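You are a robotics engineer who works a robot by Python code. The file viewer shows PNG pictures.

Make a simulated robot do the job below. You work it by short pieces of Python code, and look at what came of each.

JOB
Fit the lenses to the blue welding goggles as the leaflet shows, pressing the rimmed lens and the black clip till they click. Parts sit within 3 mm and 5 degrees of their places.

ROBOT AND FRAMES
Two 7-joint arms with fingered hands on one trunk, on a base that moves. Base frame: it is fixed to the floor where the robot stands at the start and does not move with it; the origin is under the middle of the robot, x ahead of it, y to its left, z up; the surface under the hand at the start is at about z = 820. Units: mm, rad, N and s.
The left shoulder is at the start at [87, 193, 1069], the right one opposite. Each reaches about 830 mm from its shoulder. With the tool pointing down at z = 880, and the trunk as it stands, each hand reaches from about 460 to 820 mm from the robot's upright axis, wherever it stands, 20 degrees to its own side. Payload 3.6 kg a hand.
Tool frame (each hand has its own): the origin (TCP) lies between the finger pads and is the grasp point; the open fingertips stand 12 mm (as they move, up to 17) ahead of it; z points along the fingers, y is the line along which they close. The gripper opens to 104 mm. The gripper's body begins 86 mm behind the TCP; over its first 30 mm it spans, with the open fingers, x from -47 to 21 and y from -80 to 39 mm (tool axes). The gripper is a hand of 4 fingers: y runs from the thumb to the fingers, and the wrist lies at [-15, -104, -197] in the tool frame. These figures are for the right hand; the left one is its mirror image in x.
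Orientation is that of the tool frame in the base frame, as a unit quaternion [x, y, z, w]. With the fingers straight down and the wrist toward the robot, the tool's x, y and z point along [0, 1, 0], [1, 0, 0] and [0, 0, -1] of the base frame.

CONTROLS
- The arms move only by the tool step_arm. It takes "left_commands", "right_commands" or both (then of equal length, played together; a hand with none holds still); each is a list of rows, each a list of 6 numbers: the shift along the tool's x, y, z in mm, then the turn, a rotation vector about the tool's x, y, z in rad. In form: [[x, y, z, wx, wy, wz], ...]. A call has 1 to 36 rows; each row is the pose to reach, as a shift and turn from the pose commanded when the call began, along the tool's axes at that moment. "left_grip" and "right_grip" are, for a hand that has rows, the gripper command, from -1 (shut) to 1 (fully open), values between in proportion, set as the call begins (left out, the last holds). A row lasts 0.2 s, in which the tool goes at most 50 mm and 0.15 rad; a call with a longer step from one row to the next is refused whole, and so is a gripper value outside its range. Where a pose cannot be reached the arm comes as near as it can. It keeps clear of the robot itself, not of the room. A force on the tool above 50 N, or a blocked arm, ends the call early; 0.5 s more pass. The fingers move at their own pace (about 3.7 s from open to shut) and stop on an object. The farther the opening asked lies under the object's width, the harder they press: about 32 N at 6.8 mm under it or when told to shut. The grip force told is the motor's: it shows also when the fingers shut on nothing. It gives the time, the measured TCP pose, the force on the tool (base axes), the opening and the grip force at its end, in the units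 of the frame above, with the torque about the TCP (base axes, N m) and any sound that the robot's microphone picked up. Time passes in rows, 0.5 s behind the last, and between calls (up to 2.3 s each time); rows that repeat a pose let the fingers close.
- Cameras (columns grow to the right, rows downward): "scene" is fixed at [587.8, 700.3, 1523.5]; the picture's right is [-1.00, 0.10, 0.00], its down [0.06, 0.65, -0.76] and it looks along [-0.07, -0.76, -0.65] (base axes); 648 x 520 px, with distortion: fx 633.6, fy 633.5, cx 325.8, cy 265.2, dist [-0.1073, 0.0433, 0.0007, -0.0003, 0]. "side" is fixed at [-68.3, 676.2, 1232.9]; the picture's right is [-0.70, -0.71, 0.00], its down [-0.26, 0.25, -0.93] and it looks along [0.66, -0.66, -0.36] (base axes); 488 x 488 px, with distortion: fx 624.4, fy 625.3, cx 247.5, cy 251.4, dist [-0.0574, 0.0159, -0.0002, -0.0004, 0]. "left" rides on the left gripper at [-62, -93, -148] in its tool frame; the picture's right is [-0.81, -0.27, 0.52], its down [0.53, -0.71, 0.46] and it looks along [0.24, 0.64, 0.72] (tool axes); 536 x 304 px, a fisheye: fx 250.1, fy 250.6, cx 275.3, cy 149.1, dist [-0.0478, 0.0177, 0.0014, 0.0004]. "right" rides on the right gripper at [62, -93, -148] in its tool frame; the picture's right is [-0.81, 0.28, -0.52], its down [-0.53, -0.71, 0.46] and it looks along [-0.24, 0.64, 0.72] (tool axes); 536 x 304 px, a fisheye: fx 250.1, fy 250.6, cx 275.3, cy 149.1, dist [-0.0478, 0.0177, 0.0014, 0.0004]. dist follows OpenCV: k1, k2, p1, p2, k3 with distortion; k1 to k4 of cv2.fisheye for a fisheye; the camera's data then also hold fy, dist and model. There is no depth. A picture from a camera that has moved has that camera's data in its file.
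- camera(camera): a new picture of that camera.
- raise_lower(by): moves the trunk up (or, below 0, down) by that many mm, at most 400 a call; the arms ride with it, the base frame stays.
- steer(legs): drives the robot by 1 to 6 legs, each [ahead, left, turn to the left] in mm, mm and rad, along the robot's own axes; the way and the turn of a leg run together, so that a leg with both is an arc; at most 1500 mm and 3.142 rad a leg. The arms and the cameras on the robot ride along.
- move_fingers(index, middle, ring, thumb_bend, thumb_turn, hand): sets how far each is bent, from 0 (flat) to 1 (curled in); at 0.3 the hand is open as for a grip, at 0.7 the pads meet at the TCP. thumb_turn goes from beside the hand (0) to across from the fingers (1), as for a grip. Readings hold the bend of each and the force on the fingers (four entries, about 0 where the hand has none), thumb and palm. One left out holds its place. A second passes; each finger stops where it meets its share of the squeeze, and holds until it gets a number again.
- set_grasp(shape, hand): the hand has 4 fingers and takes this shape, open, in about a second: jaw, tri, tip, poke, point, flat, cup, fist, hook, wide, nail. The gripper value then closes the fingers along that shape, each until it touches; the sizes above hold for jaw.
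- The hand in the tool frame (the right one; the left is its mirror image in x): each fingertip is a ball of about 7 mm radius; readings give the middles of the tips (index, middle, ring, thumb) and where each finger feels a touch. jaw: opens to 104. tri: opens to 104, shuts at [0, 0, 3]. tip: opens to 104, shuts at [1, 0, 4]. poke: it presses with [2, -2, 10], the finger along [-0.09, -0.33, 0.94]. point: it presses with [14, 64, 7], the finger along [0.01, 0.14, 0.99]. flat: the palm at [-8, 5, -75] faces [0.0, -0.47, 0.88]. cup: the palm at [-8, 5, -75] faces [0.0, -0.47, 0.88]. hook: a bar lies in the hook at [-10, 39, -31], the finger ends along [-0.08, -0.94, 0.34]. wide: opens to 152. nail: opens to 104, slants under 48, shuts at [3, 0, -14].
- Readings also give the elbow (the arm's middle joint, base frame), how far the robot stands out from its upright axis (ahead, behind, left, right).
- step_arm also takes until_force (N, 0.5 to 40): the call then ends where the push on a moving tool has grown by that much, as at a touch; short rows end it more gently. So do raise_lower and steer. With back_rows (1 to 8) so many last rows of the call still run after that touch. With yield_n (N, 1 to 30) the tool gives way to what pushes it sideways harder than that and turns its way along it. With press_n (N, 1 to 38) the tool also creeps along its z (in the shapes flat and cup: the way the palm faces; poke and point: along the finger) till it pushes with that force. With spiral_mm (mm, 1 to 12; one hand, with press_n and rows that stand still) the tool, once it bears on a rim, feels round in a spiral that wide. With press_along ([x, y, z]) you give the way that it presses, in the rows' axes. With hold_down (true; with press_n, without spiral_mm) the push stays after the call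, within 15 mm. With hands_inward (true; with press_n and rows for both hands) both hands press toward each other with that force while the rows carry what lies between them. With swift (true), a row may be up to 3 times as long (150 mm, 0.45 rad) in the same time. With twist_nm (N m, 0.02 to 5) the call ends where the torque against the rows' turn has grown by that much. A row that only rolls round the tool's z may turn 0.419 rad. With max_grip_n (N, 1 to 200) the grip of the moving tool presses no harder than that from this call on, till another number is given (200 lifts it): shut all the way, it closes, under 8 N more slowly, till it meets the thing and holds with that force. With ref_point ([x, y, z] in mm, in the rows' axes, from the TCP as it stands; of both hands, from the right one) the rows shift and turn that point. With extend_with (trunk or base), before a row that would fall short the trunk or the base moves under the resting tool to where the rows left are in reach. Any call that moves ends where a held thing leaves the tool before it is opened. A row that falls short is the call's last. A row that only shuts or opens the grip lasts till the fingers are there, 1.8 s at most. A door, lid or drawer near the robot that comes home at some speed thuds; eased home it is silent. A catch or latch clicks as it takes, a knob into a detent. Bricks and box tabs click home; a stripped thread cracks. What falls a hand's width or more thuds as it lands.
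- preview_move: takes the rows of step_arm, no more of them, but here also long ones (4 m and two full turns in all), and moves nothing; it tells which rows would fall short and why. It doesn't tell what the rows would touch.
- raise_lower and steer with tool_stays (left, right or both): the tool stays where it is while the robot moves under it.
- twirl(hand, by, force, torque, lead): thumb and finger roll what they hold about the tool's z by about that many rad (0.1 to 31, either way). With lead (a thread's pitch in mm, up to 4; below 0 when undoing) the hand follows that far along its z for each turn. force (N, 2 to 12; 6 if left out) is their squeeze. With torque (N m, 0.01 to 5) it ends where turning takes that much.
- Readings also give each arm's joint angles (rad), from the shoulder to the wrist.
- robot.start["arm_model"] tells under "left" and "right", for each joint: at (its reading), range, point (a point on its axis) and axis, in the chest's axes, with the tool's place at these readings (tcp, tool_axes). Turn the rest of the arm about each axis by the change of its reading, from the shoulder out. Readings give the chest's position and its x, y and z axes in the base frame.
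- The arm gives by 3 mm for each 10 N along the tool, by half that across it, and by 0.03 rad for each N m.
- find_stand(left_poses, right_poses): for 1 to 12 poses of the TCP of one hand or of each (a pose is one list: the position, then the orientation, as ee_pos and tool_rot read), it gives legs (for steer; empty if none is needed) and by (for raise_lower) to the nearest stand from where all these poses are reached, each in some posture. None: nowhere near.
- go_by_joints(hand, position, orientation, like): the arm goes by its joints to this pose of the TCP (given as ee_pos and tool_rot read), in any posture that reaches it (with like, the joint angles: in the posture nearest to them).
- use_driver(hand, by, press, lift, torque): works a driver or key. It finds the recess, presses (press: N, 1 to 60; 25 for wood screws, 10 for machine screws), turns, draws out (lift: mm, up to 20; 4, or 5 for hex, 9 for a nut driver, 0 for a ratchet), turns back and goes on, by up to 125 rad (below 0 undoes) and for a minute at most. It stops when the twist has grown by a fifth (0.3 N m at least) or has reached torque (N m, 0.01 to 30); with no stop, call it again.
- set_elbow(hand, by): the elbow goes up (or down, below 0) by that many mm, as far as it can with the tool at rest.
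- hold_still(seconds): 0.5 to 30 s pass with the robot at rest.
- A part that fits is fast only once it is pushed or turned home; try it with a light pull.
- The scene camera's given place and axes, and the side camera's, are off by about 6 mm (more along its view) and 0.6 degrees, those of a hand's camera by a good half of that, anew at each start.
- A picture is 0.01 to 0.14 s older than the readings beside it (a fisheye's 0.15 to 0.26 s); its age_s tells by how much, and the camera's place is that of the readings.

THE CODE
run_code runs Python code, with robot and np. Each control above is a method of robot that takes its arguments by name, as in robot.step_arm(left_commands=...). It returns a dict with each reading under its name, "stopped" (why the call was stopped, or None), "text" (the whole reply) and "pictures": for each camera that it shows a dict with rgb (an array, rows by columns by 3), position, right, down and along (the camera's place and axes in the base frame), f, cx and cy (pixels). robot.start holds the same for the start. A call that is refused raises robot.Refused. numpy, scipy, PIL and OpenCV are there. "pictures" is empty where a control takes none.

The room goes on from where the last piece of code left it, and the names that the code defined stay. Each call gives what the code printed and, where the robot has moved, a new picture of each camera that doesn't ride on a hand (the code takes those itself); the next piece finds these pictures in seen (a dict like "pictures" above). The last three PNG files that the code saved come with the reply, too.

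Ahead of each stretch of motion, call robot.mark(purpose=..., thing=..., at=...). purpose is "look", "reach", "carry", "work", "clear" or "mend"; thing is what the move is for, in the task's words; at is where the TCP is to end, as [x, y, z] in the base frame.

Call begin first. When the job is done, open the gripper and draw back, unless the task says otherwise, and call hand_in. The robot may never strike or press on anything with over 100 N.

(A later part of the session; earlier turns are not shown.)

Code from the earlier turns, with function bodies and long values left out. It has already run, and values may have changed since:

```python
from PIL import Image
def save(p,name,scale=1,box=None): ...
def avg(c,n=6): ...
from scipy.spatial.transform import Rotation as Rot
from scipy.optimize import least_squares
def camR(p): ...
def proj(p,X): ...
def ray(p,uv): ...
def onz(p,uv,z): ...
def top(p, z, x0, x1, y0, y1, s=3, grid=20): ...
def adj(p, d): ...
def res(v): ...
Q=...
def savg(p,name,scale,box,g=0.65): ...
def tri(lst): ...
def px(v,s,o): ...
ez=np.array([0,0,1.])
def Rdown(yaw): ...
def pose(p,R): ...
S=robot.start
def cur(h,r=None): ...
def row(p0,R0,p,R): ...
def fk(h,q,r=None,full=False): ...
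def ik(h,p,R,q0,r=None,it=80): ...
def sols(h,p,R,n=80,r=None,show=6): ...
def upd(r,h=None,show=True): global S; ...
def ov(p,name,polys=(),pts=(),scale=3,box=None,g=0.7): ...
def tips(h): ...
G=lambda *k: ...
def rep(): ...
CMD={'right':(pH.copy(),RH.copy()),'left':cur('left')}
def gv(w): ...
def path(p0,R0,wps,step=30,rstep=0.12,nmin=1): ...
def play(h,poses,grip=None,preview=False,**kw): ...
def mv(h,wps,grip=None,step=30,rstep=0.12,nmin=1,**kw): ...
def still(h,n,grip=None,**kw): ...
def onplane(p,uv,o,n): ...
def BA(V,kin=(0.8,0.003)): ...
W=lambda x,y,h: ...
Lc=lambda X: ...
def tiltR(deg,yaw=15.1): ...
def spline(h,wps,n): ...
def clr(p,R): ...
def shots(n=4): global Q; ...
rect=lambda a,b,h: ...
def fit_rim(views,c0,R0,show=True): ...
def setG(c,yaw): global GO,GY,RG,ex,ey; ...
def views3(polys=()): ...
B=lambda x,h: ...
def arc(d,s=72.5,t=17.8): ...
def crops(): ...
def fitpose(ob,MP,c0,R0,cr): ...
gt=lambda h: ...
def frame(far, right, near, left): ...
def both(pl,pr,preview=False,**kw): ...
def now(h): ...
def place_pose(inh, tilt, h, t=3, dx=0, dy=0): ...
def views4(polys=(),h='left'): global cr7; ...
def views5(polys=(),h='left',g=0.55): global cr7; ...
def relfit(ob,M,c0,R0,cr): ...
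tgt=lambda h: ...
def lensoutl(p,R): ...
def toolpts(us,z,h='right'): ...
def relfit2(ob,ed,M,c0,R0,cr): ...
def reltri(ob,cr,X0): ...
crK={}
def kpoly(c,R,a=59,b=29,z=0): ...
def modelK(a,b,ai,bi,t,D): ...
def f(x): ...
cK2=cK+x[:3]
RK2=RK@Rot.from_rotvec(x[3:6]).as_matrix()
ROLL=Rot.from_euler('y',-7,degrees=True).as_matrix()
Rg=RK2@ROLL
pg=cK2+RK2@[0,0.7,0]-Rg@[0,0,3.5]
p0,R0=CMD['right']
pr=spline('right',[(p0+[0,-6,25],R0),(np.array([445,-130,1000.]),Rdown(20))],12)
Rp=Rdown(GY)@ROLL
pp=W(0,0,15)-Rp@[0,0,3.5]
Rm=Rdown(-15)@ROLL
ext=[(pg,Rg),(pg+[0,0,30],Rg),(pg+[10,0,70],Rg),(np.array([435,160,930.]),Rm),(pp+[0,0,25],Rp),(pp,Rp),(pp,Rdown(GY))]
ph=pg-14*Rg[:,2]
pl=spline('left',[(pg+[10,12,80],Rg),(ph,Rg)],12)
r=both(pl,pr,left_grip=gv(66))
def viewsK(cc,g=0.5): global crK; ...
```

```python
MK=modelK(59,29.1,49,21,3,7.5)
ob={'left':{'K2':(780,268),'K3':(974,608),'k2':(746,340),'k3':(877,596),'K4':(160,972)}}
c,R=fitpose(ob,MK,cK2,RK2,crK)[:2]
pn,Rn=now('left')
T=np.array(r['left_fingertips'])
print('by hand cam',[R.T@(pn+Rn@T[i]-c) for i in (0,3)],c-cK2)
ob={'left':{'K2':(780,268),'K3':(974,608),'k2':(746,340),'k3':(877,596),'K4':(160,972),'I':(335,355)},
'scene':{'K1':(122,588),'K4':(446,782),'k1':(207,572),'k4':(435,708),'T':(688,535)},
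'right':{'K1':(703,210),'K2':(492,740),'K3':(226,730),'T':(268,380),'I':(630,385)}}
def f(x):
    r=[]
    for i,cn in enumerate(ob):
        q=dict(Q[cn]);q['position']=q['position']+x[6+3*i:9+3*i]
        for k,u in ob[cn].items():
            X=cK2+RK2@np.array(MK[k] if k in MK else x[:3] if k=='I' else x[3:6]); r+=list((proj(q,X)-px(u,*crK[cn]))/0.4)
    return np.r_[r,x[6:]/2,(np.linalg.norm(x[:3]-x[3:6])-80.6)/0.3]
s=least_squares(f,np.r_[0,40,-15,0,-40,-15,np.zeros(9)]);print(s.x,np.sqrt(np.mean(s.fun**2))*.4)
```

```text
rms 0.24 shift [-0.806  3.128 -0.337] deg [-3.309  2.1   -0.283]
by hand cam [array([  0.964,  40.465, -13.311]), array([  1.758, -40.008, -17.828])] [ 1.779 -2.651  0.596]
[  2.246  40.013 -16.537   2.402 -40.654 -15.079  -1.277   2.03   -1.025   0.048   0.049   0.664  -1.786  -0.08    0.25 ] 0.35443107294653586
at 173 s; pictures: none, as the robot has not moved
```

```python
p0,R0=CMD['left']
p1=p0+RK2@[-1.8,0.9,16.0]
robot.mark(purpose='reach',thing='black clip',at=list(p1))
r=mv('left',[(p1,R0)],step=4,until_force=2.5)
print([RK2.T@(t-cK2) for t in tips('left')])
shots(6); viewsK(cK2)
```

```text
clock: 174.9
left_ee_pos: [378.7, 206.3, 849.3]
left_tool_rot: [0.908, 0.415, 0.007, 0.059]
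left_ft_force: [-0.4, 0.3, -0.1]
left_wrist_torque: [-0.03, -0.05, -0.01]
left_gripper_width: 66.9
left_grasp_force: 0.1
left_shape: tip
left_bend: [0.44, 0.93, 0.95, 0.44, 1.0]
left_finger forces: [0.0, 0.0, 0.0, 0.0, 0.1, 0.0]
left_fingertips: [[-0.1, 39.7, 4.3], [8.6, -4.6, -47.0], [25.4, -7.5, -55.0], [0.5, -40.9, 3.8]]
left_joint angles: [-0.599, 1.623, 0.639, 2.393, 0.967, -0.492, 0.4]
left joints allow a turn about the tool's z of: [0.0, -0.349]
chest position: [57.5, -0.4, 1155.1]
stopped: None
[array([-3.55 , 41.577, -0.368]), array([ 11.208,  -3.093, -49.932]), array([ 28.854,  -6.118, -55.772]), array([ -3.308, -39.026,  -0.313])]
at 175 s; pictures: scene, side, c.png, a.png, b.png
```

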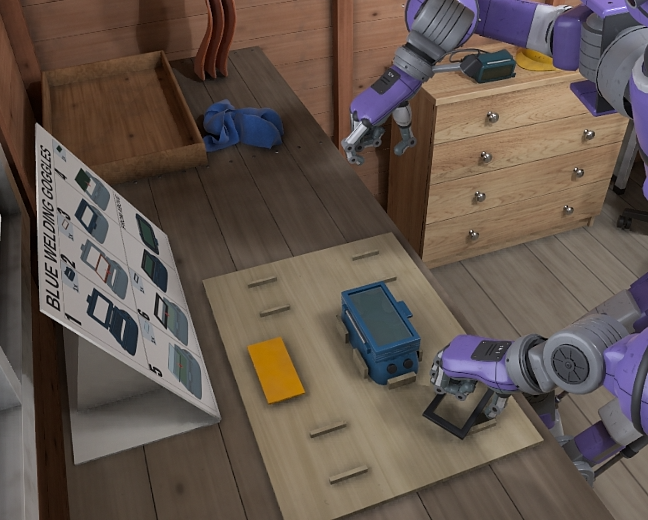

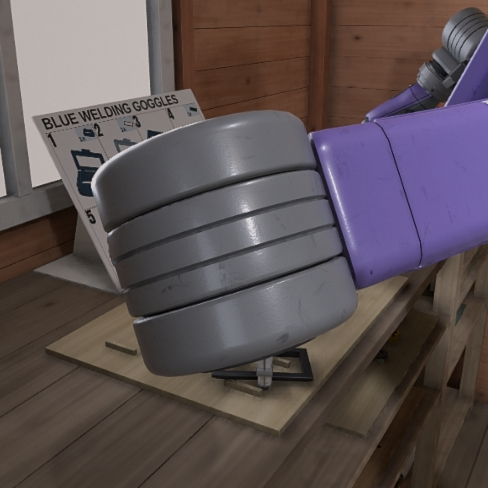

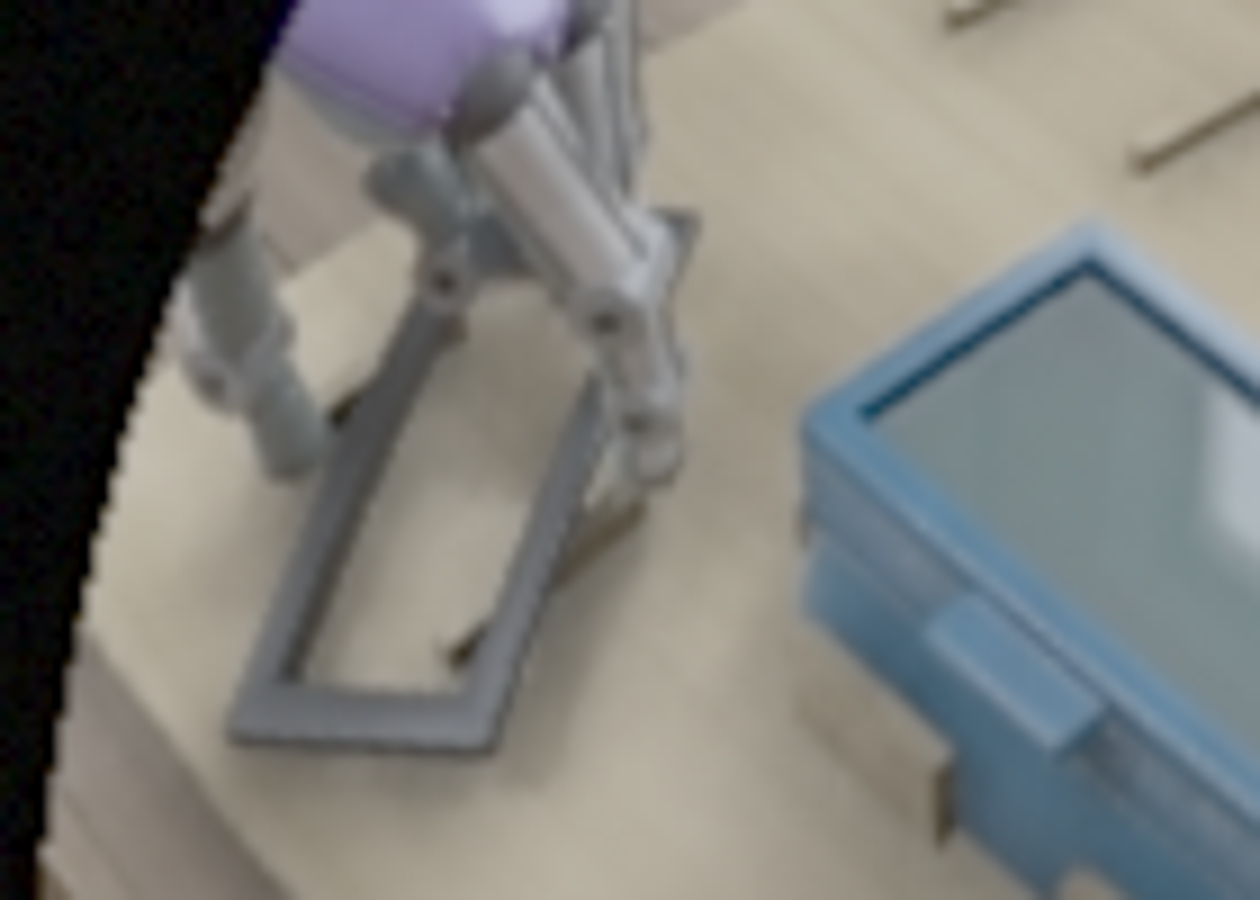

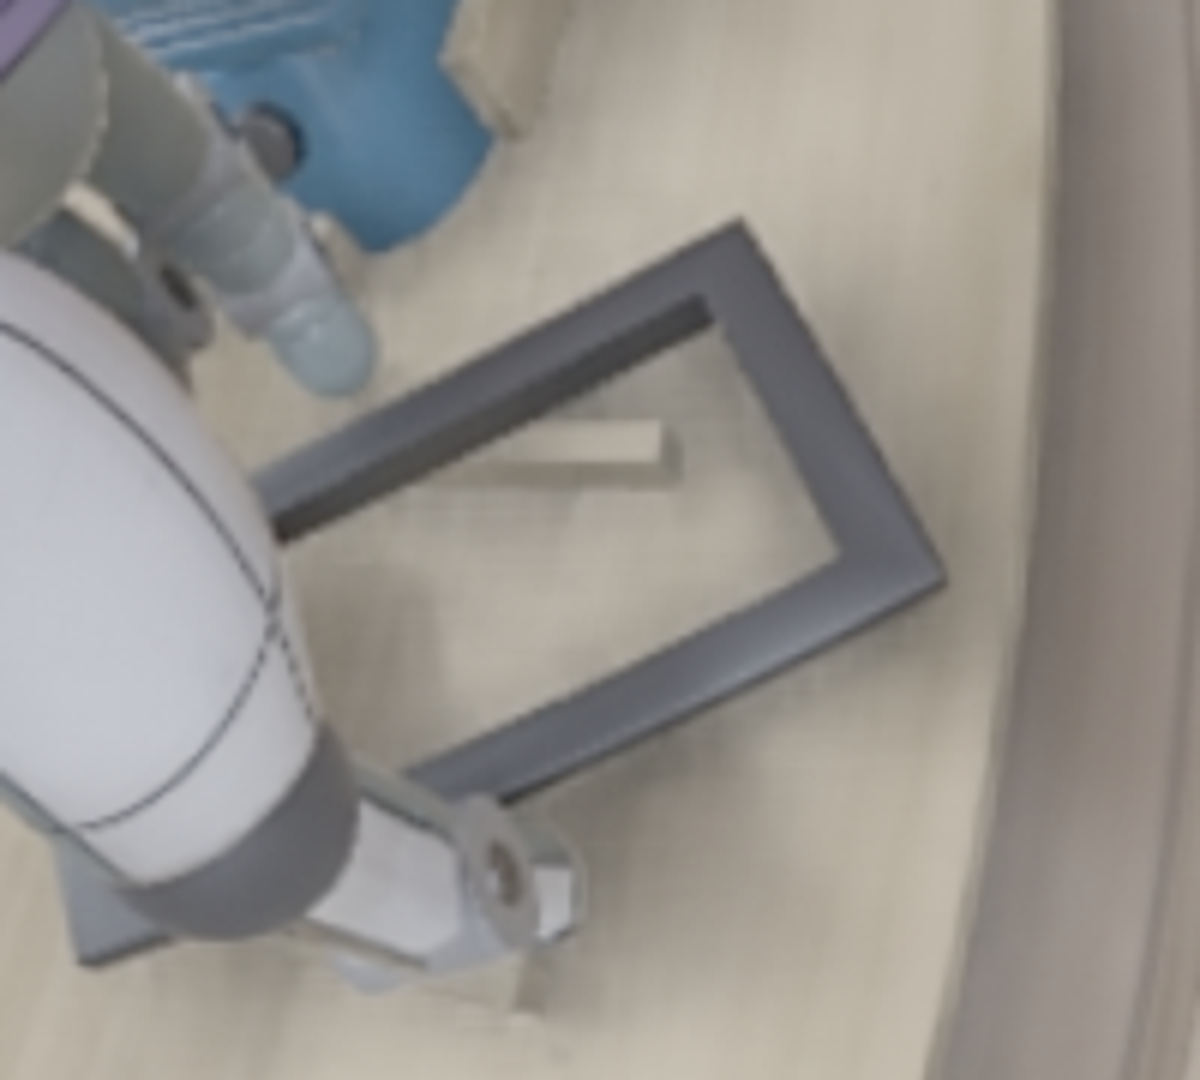

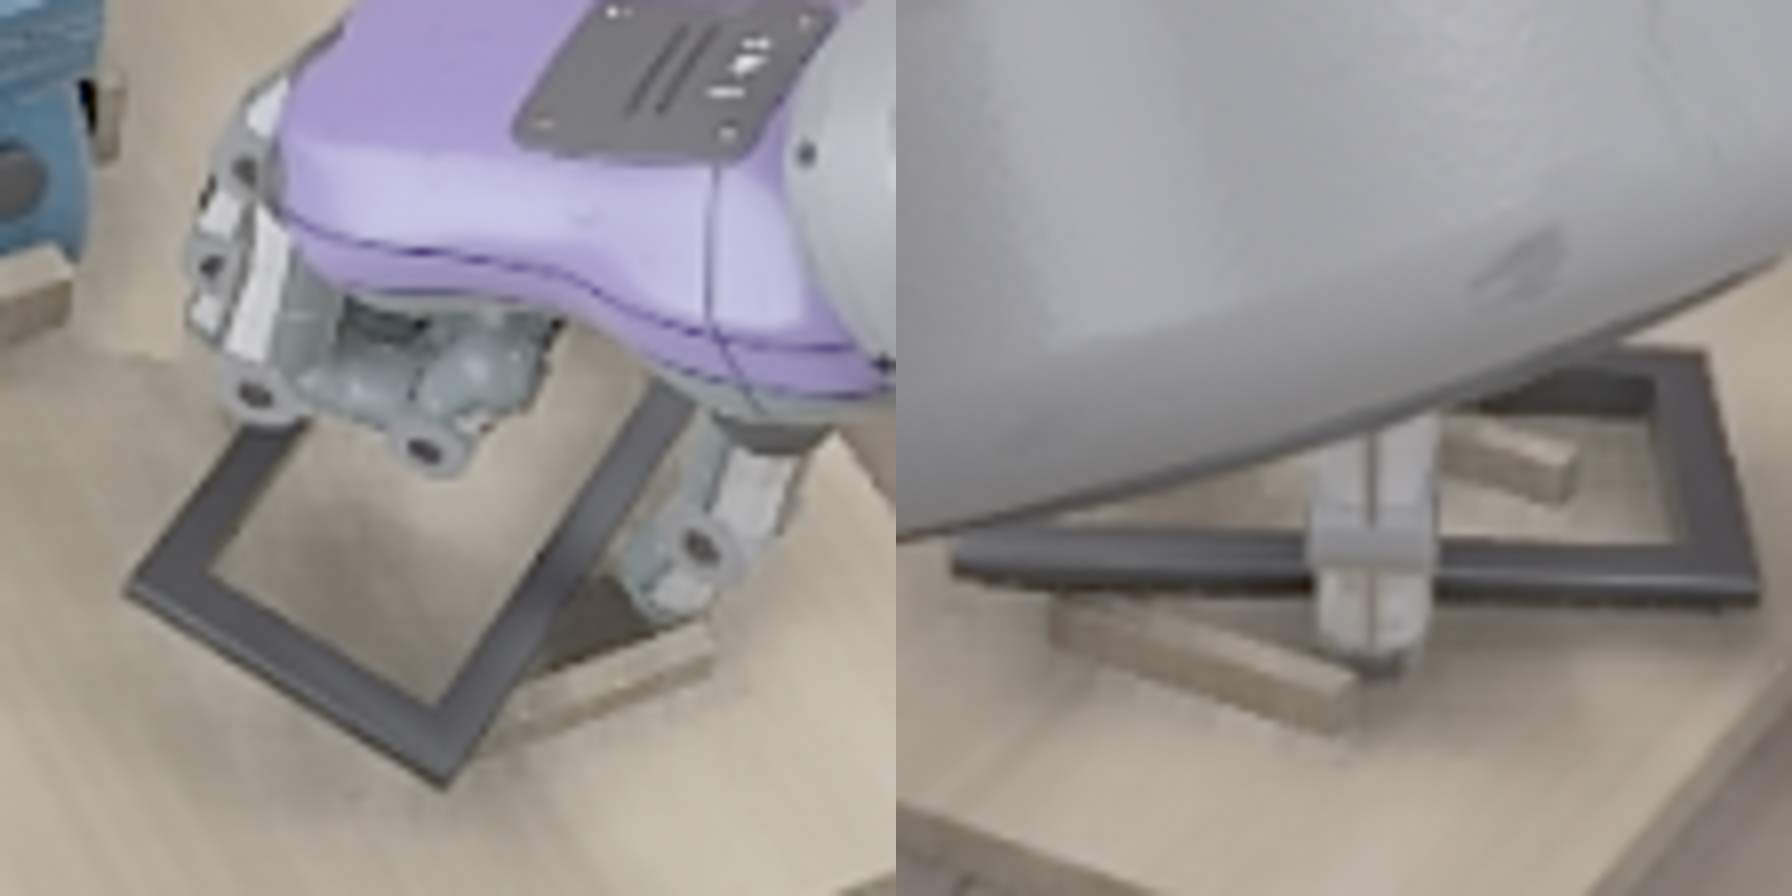

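```python
ob={'left':{'K2':(740,215),'K3':(948,576),'k2':(703,290),'k3':(841,558),'K4':(78,958),'I':(335,355)},
'scene':{'K1':(122,588),'K4':(446,782),'k1':(207,572),'k4':(435,708),'T':(665,582)},
'right':{'K1':(703,210),'K2':(492,740),'K3':(226,730),'T':(292,448),'I':(648,455)},
'side':{'K2':(1703,350),'K3':(1762,585),'K4':(948,557),'T':(1368,632)}}
def f(x):
    r=[]
    for i,cn in enumerate(ob):
        q=dict(Q[cn]);q['position']=q['position']+x[6+3*i:9+3*i]
        for k,u in ob[cn].items():
            X=cK2+RK2@np.array(MK[k] if k in MK else x[:3] if k=='I' else x[3:6]); r+=list((proj(q,X)-px(u,*crK[cn]))/0.4)
    return np.r_[r,x[6:]/2,(np.linalg.norm(x[:3]-x[3:6])-80.6)/0.3]
s=least_squares(f,np.r_[0,40,-15,0,-40,-15,np.zeros(12)]);print(s.x,np.sqrt(np.mean(s.fun**2))*.4)
```

```text
[ -0.187  40.424  -0.684  -0.444 -40.307   1.188  -0.233   0.885  -0.389   0.037  -0.059   0.431  -2.046   0.057  -0.017  -0.326  -0.541   0.094] 0.3365295127271408
at 175 s; pictures: none, as the robot has not moved
```

```python
p0,R0=CMD['left']
p1=p0+RK2@[0,0,0.3]
r=play('left',[(p1,R0)]*4,grip=gv(50),max_grip_n=6)
shots(6); viewsK(cK2)
```

```text
clock: 176.8
left_ee_pos: [378.7, 206.4, 849.4]
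left_tool_rot: [0.908, 0.415, 0.007, 0.059]
left_ft_force: [-0.4, 1.0, -0.1]
left_mean force: [0.07, 0.12, -0.15]
left_wrist_torque: [-0.02, 0.02, 0.04]
left_gripper_width: 54.5
left_grasp_force: 6.0
left_shape: tip
left_bend: [0.5, 1.0, 1.0, 0.48, 1.0]
left_finger forces: [5.9, 0.0, 0.0, 0.1, 5.9, 0.0]
left_fingertips: [[0.2, 33.6, 4.0], [8.2, -3.2, -56.6], [24.7, -6.2, -63.8], [0.7, -36.4, 2.9]]
left_touch: [[-0.1, 28.1, 4.2], -, -, [0.4, -30.2, 3.7]]
left_joint angles: [-0.599, 1.623, 0.639, 2.393, 0.969, -0.492, 0.398]
left joints allow a turn about the tool's z of: [0.0, -0.349]
chest position: [57.5, -0.4, 1155.1]
stopped: None
at 177 s; pictures: scene, side, c.png, a.png, b.png
```

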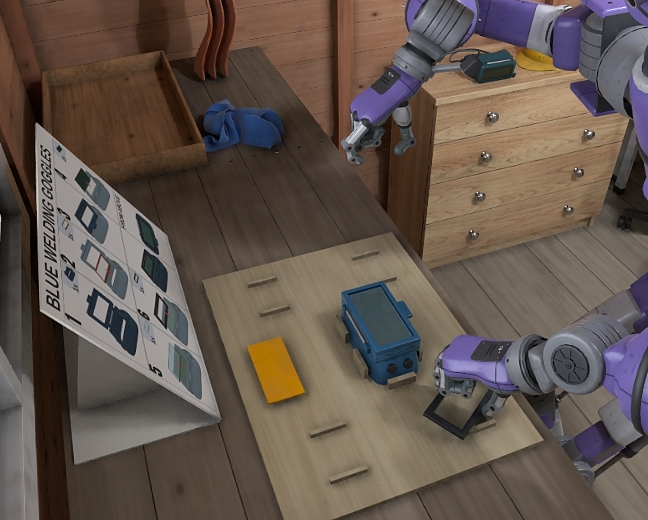

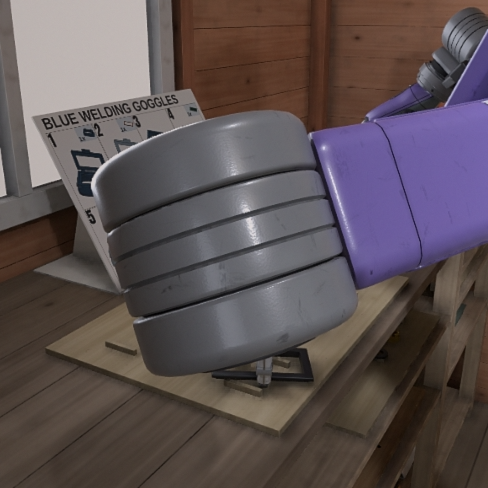

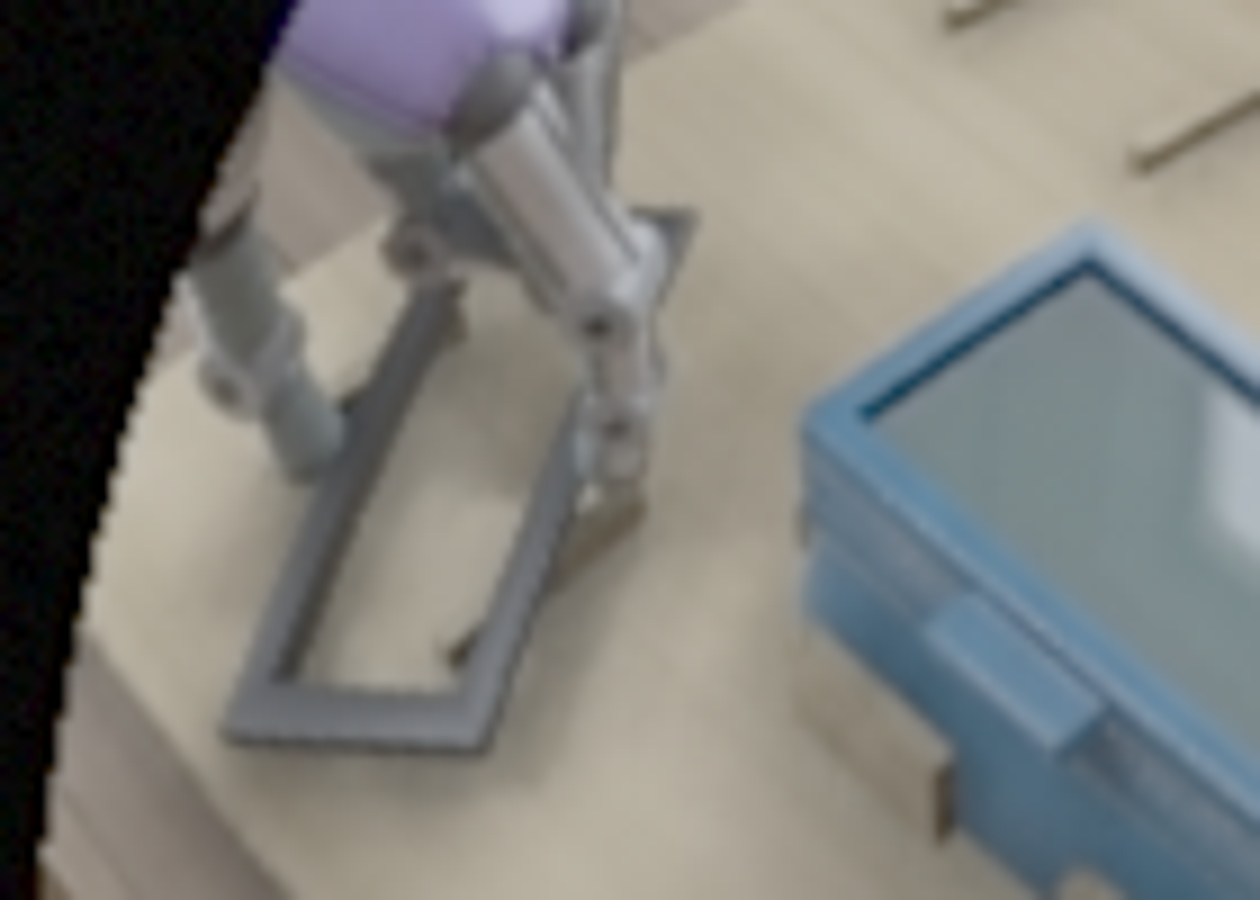

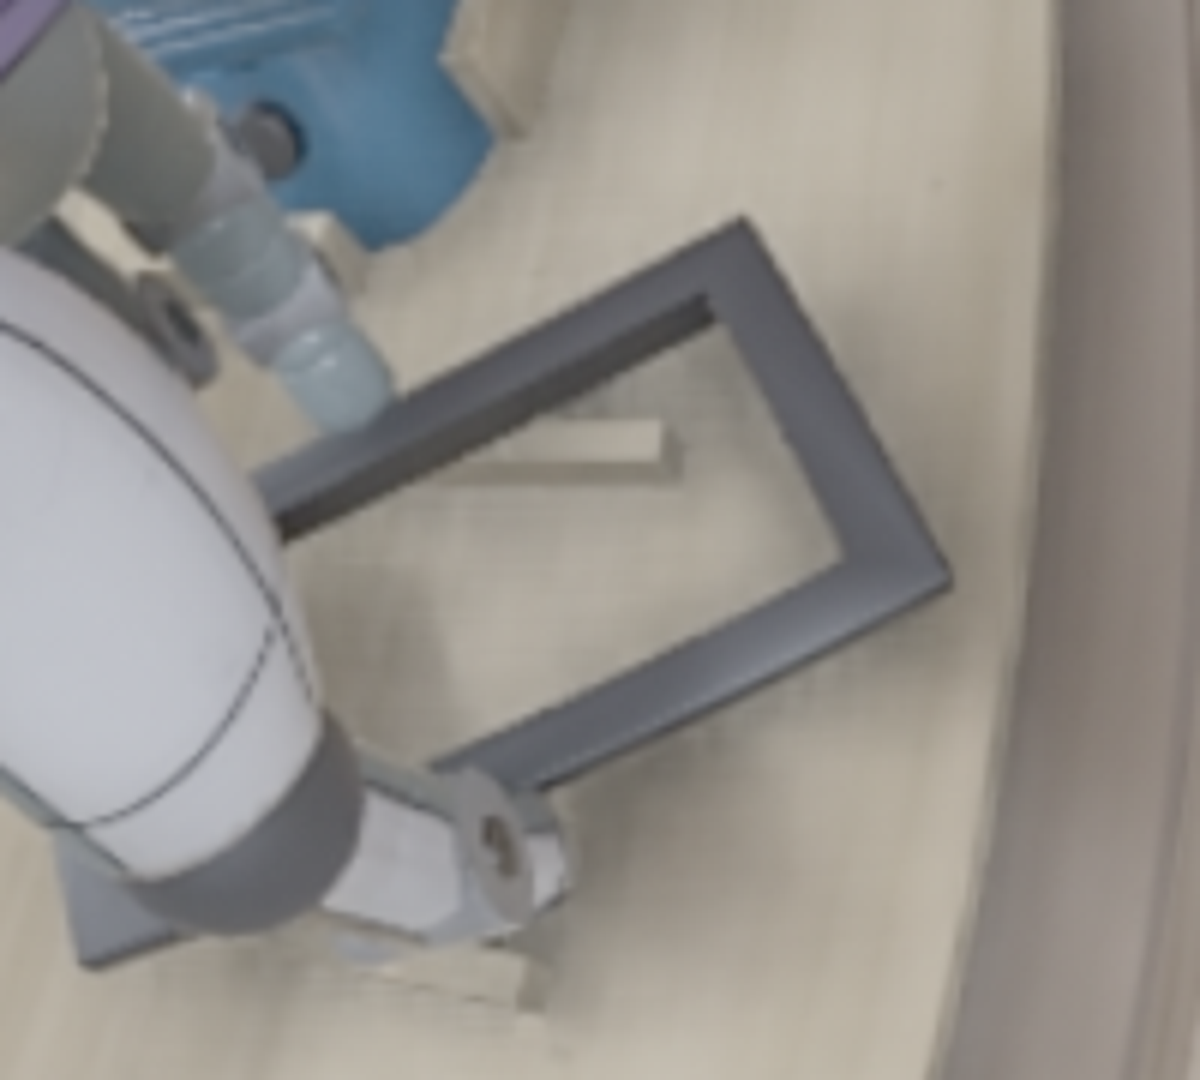

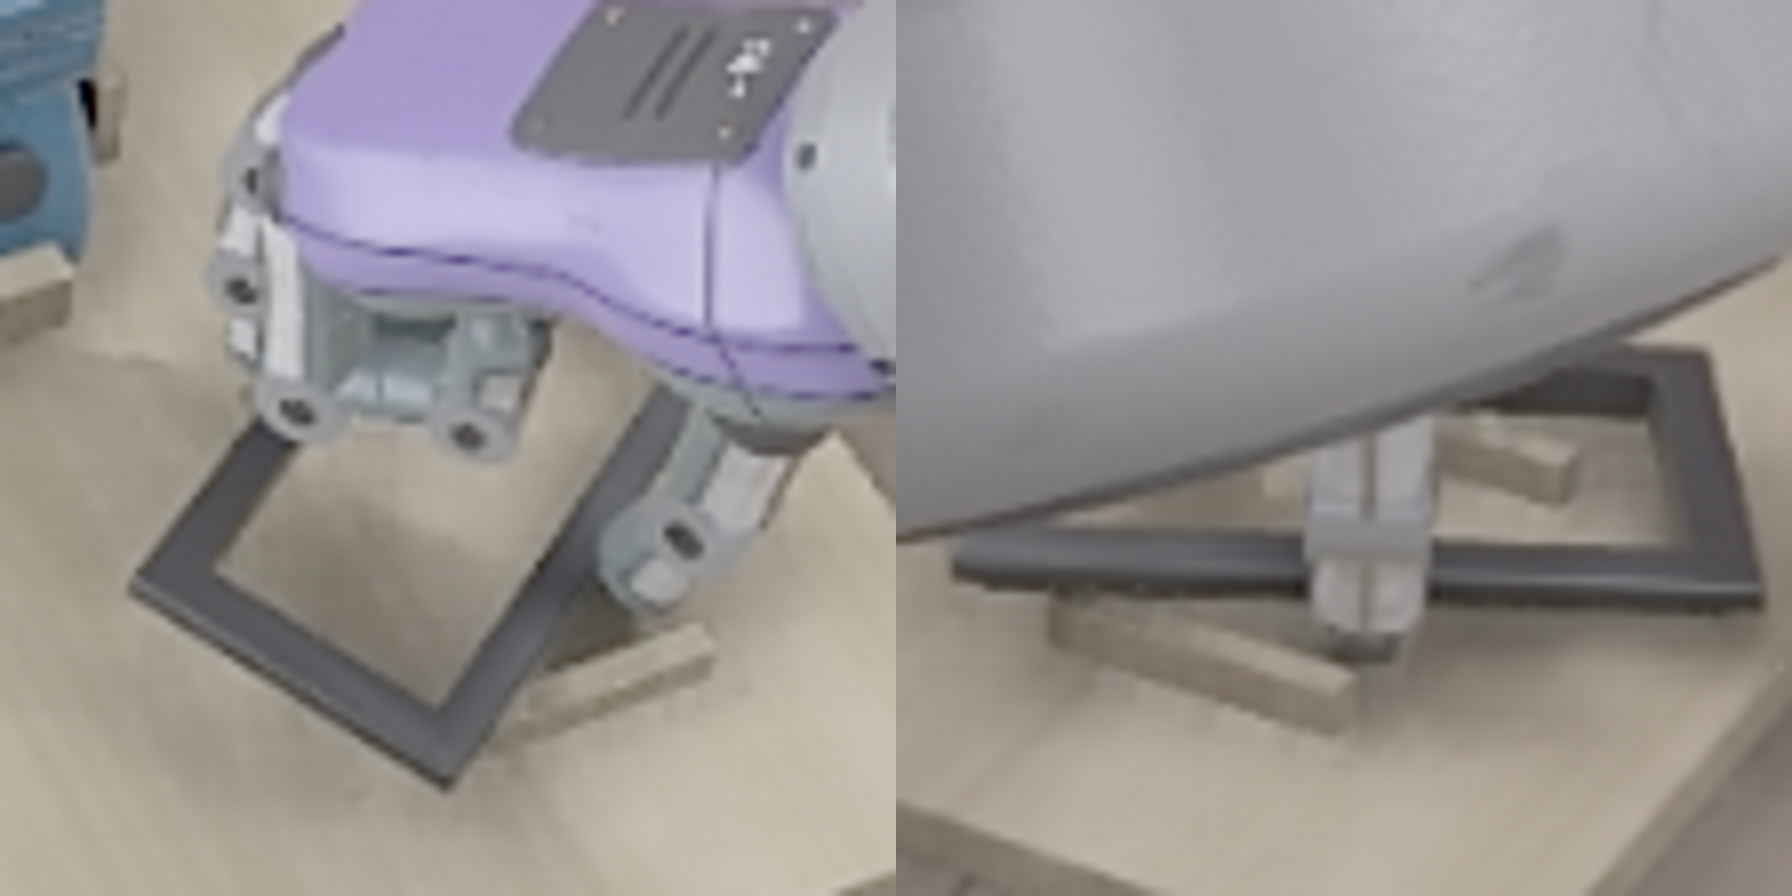

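```python
inK=(np.array([0.3,-1.0,3.5]),ROLL.T)
p0,R0=CMD['left']
Rp=Rdown(GY)@ROLL; pH=W(0,0,27)-Rp@inK[0]
from scipy.spatial.transform import Slerp
sl=Slerp([0,1],Rot.from_matrix([R0,Rp]))
wps=[(p0+[2,3,28],sl(0.02).as_matrix()),(np.array([397,200,918.]),sl(0.25).as_matrix()),(np.array([452,125,928.]),sl(0.8).as_matrix()),(pH,Rp)]
poses=spline('left',wps,19)
for p,R in poses:
    c=p+R@inK[0];Rk=R@inK[1]
    P=np.array([c+Rk@[a,b,9] for a in np.linspace(-59,59,13) for b in (-29,29)]+[p+R@[0,y,12] for y in (-45,45)])
    L=np.array([Lc(X) for X in P]); d=np.linalg.norm(np.maximum(np.c_[abs(L[:,0])-41,abs(L[:,1])-70,L[:,2]-12],0),axis=1).min()
    print(p.round(),round(d,1))
play('left',poses,preview=True)
```

```text
[381. 210. 853.] 33.6
[382. 211. 861.] 34.7
[383. 212. 871.] 35.2
[384. 212. 882.] 35.0
[387. 209. 895.] 32.8
[391. 206. 909.] 25.7
[396. 201. 917.] 22.4
[402. 195. 920.] 20.1
[410. 185. 923.] 21.9
[418. 173. 925.] 23.7
[428. 160. 926.] 25.4
[437. 147. 927.] 26.5
[445. 135. 928.] 25.9
[452. 124. 928.] 26.2
[459. 115. 926.] 24.2
[464. 107. 921.] 19.8
[469. 100. 916.] 14.8
[473.  94. 911.] 10.0
[476.  89. 907.] 6.0
left hand would fall short: row 9 (row 9: joint 4 at its end (1 is at the shoulder); short by 11.0 mm and 0.087 rad; another posture of the arm reaches the last pose; with extend_with the robot looks for a place from which the rows are in reach)
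left fingertips at the last pose, as now bent (base frame): [[505.0, 95.0, 907.0], [466.0, 101.0, 966.0], [459.0, 117.0, 971.0], [438.0, 77.0, 908.0]]
at 177 s; pictures: scene, side
```

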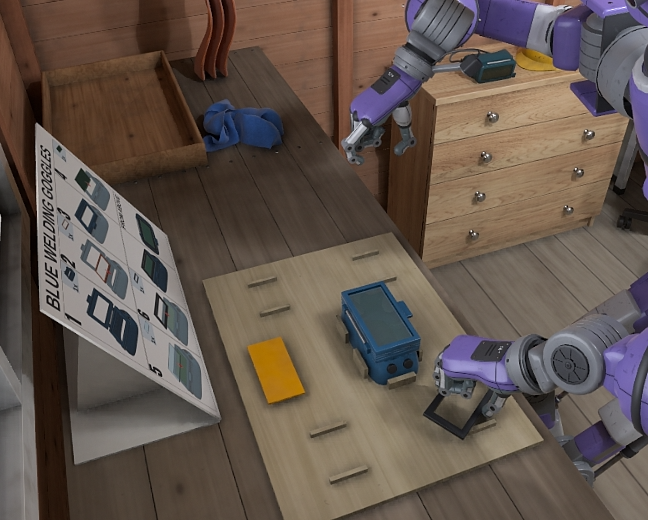

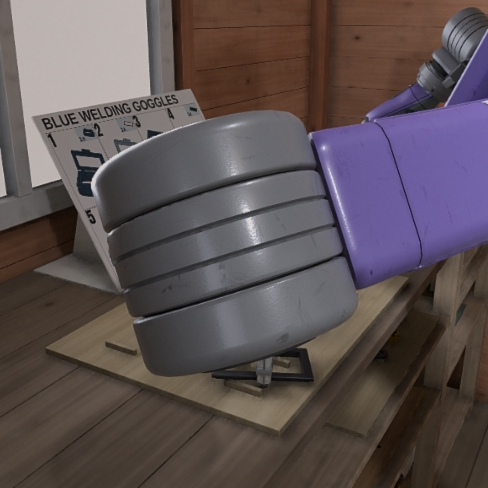

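```python
wps=[(p0+[5,4,28],sl(0.02).as_matrix()),(np.array([418,208,916.]),sl(0.2).as_matrix()),(np.array([468,130,928.]),sl(0.72).as_matrix()),(pH,Rp)]
poses=spline('left',wps,19)
q=np.array(S['left_joint angles'])
for p,R in poses:
    c=p+R@inK[0];Rk=R@inK[1]
    P=np.array([c+Rk@[a,b,9] for a in np.linspace(-59,59,13) for b in (-29,29)]+[p+R@[0,y,12] for y in (-45,45)])
    L=np.array([Lc(X) for X in P]); d=np.linalg.norm(np.maximum(np.c_[abs(L[:,0])-41,abs(L[:,1])-70,L[:,2]-12],0),axis=1).min()
    q,ok=ik('left',p,R,q,None)
    print(p.round(),round(d,1),ok,q.round(2))
play('left',poses,preview=True)
```

```text
[382. 211. 853.] 33.6 True [-0.58  1.61  0.64  2.39  1.03 -0.51  0.34]
[383. 212. 862.] 34.9 True [-0.56  1.59  0.66  2.39  1.08 -0.54  0.3 ]
[385. 213. 871.] 35.5 True [-0.53  1.58  0.68  2.4   1.13 -0.57  0.28]
[389. 213. 881.] 34.9 True [-0.51  1.58  0.7   2.41  1.15 -0.61  0.3 ]
[395. 212. 893.] 28.3 True [-0.49  1.59  0.72  2.41  1.16 -0.64  0.35]
[404. 211. 905.] 18.4 True [-0.47  1.62  0.75  2.41  1.15 -0.67  0.44]
[414. 209. 914.] 14.1 True [-0.46  1.66  0.76  2.4   1.12 -0.69  0.56]
[422. 206. 918.] 15.9 True [-0.46  1.71  0.78  2.4   1.07 -0.71  0.69]
[431. 198. 921.] 19.2 True [-0.48  1.78  0.79  2.4   1.   -0.74  0.87]
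[441. 187. 923.] 22.0 True [-0.5   1.86  0.82  2.4   0.92 -0.78  1.07]
[450. 173. 925.] 21.8 True [-0.54  1.96  0.86  2.39  0.86 -0.85  1.26]
[457. 158. 927.] 23.1 True [-0.57  2.05  0.9   2.39  0.83 -0.92  1.43]
[463. 143. 928.] 24.3 True [-0.6   2.14  0.94  2.37  0.83 -1.    1.57]
[468. 131. 928.] 25.0 True [-0.62  2.21  0.97  2.36  0.84 -1.07  1.69]
[470. 121. 926.] 23.9 True [-0.64  2.28  1.    2.34  0.85 -1.13  1.79]
[473. 111. 922.] 20.0 True [-0.67  2.34  1.02  2.32  0.86 -1.19  1.88]
[474. 102. 917.] 15.0 True [-0.69  2.4   1.03  2.3   0.87 -1.23  1.96]
[475.  95. 911.] 10.1 True [-0.71  2.44  1.05  2.29  0.87 -1.27  2.03]
[476.  89. 907.] 6.0 True [-0.73  2.48  1.06  2.27  0.88 -1.3   2.08]
every row is in reach
left fingertips at the last pose, as now bent (base frame): [[505.0, 95.0, 907.0], [466.0, 101.0, 966.0], [459.0, 117.0, 971.0], [438.0, 77.0, 908.0]]
at 177 s; pictures: scene, side
```

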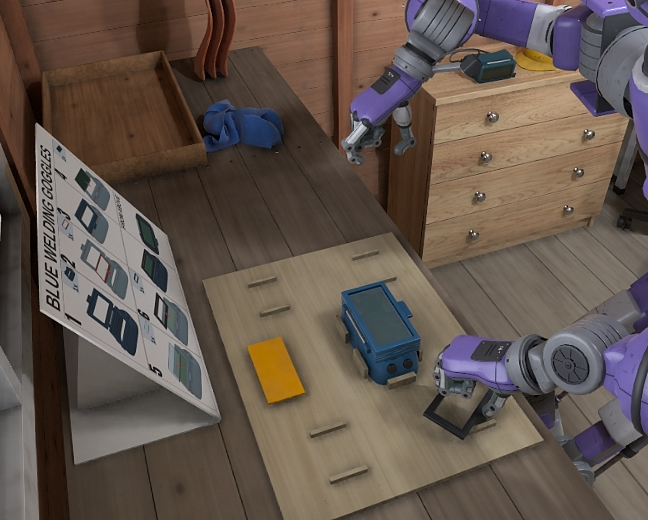

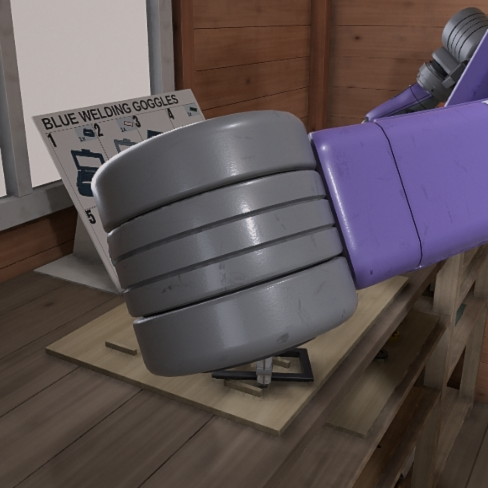

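```python
robot.mark(purpose='carry',thing='black clip',at=list(pH-10*ez))
r=play('left',poses)
shots(6); views5(h='left')
```

```text
clock: 181.0
left_ee_pos: [473.8, 88.6, 912.5]
left_tool_rot: [0.607, 0.792, -0.039, 0.053]
left_ft_force: [0.0, 1.1, 0.5]
left_wrist_torque: [0.01, -0.01, -0.02]
left_gripper_width: 54.5
left_grasp_force: 5.6
left_shape: tip
left_bend: [0.5, 1.0, 1.0, 0.48, 1.0]
left_finger forces: [5.8, 0.1, 0.0, 0.0, 5.7, 0.0]
left_fingertips: [[0.2, 33.6, 4.0], [7.7, -1.7, -58.2], [25.4, -5.5, -65.1], [0.7, -36.4, 2.9]]
left_touch: [[-0.4, 27.2, 3.8], -, -, [-0.1, -31.9, 4.0]]
left_joint angles: [-0.737, 2.471, 1.08, 2.281, 0.888, -1.316, 2.079]
left joints allow a turn about the tool's z of: [1.222, -0.349]
chest position: [57.5, -0.4, 1155.2]
stopped: None
at 181 s; pictures: scene, side, c.png, a.png, b.png
```

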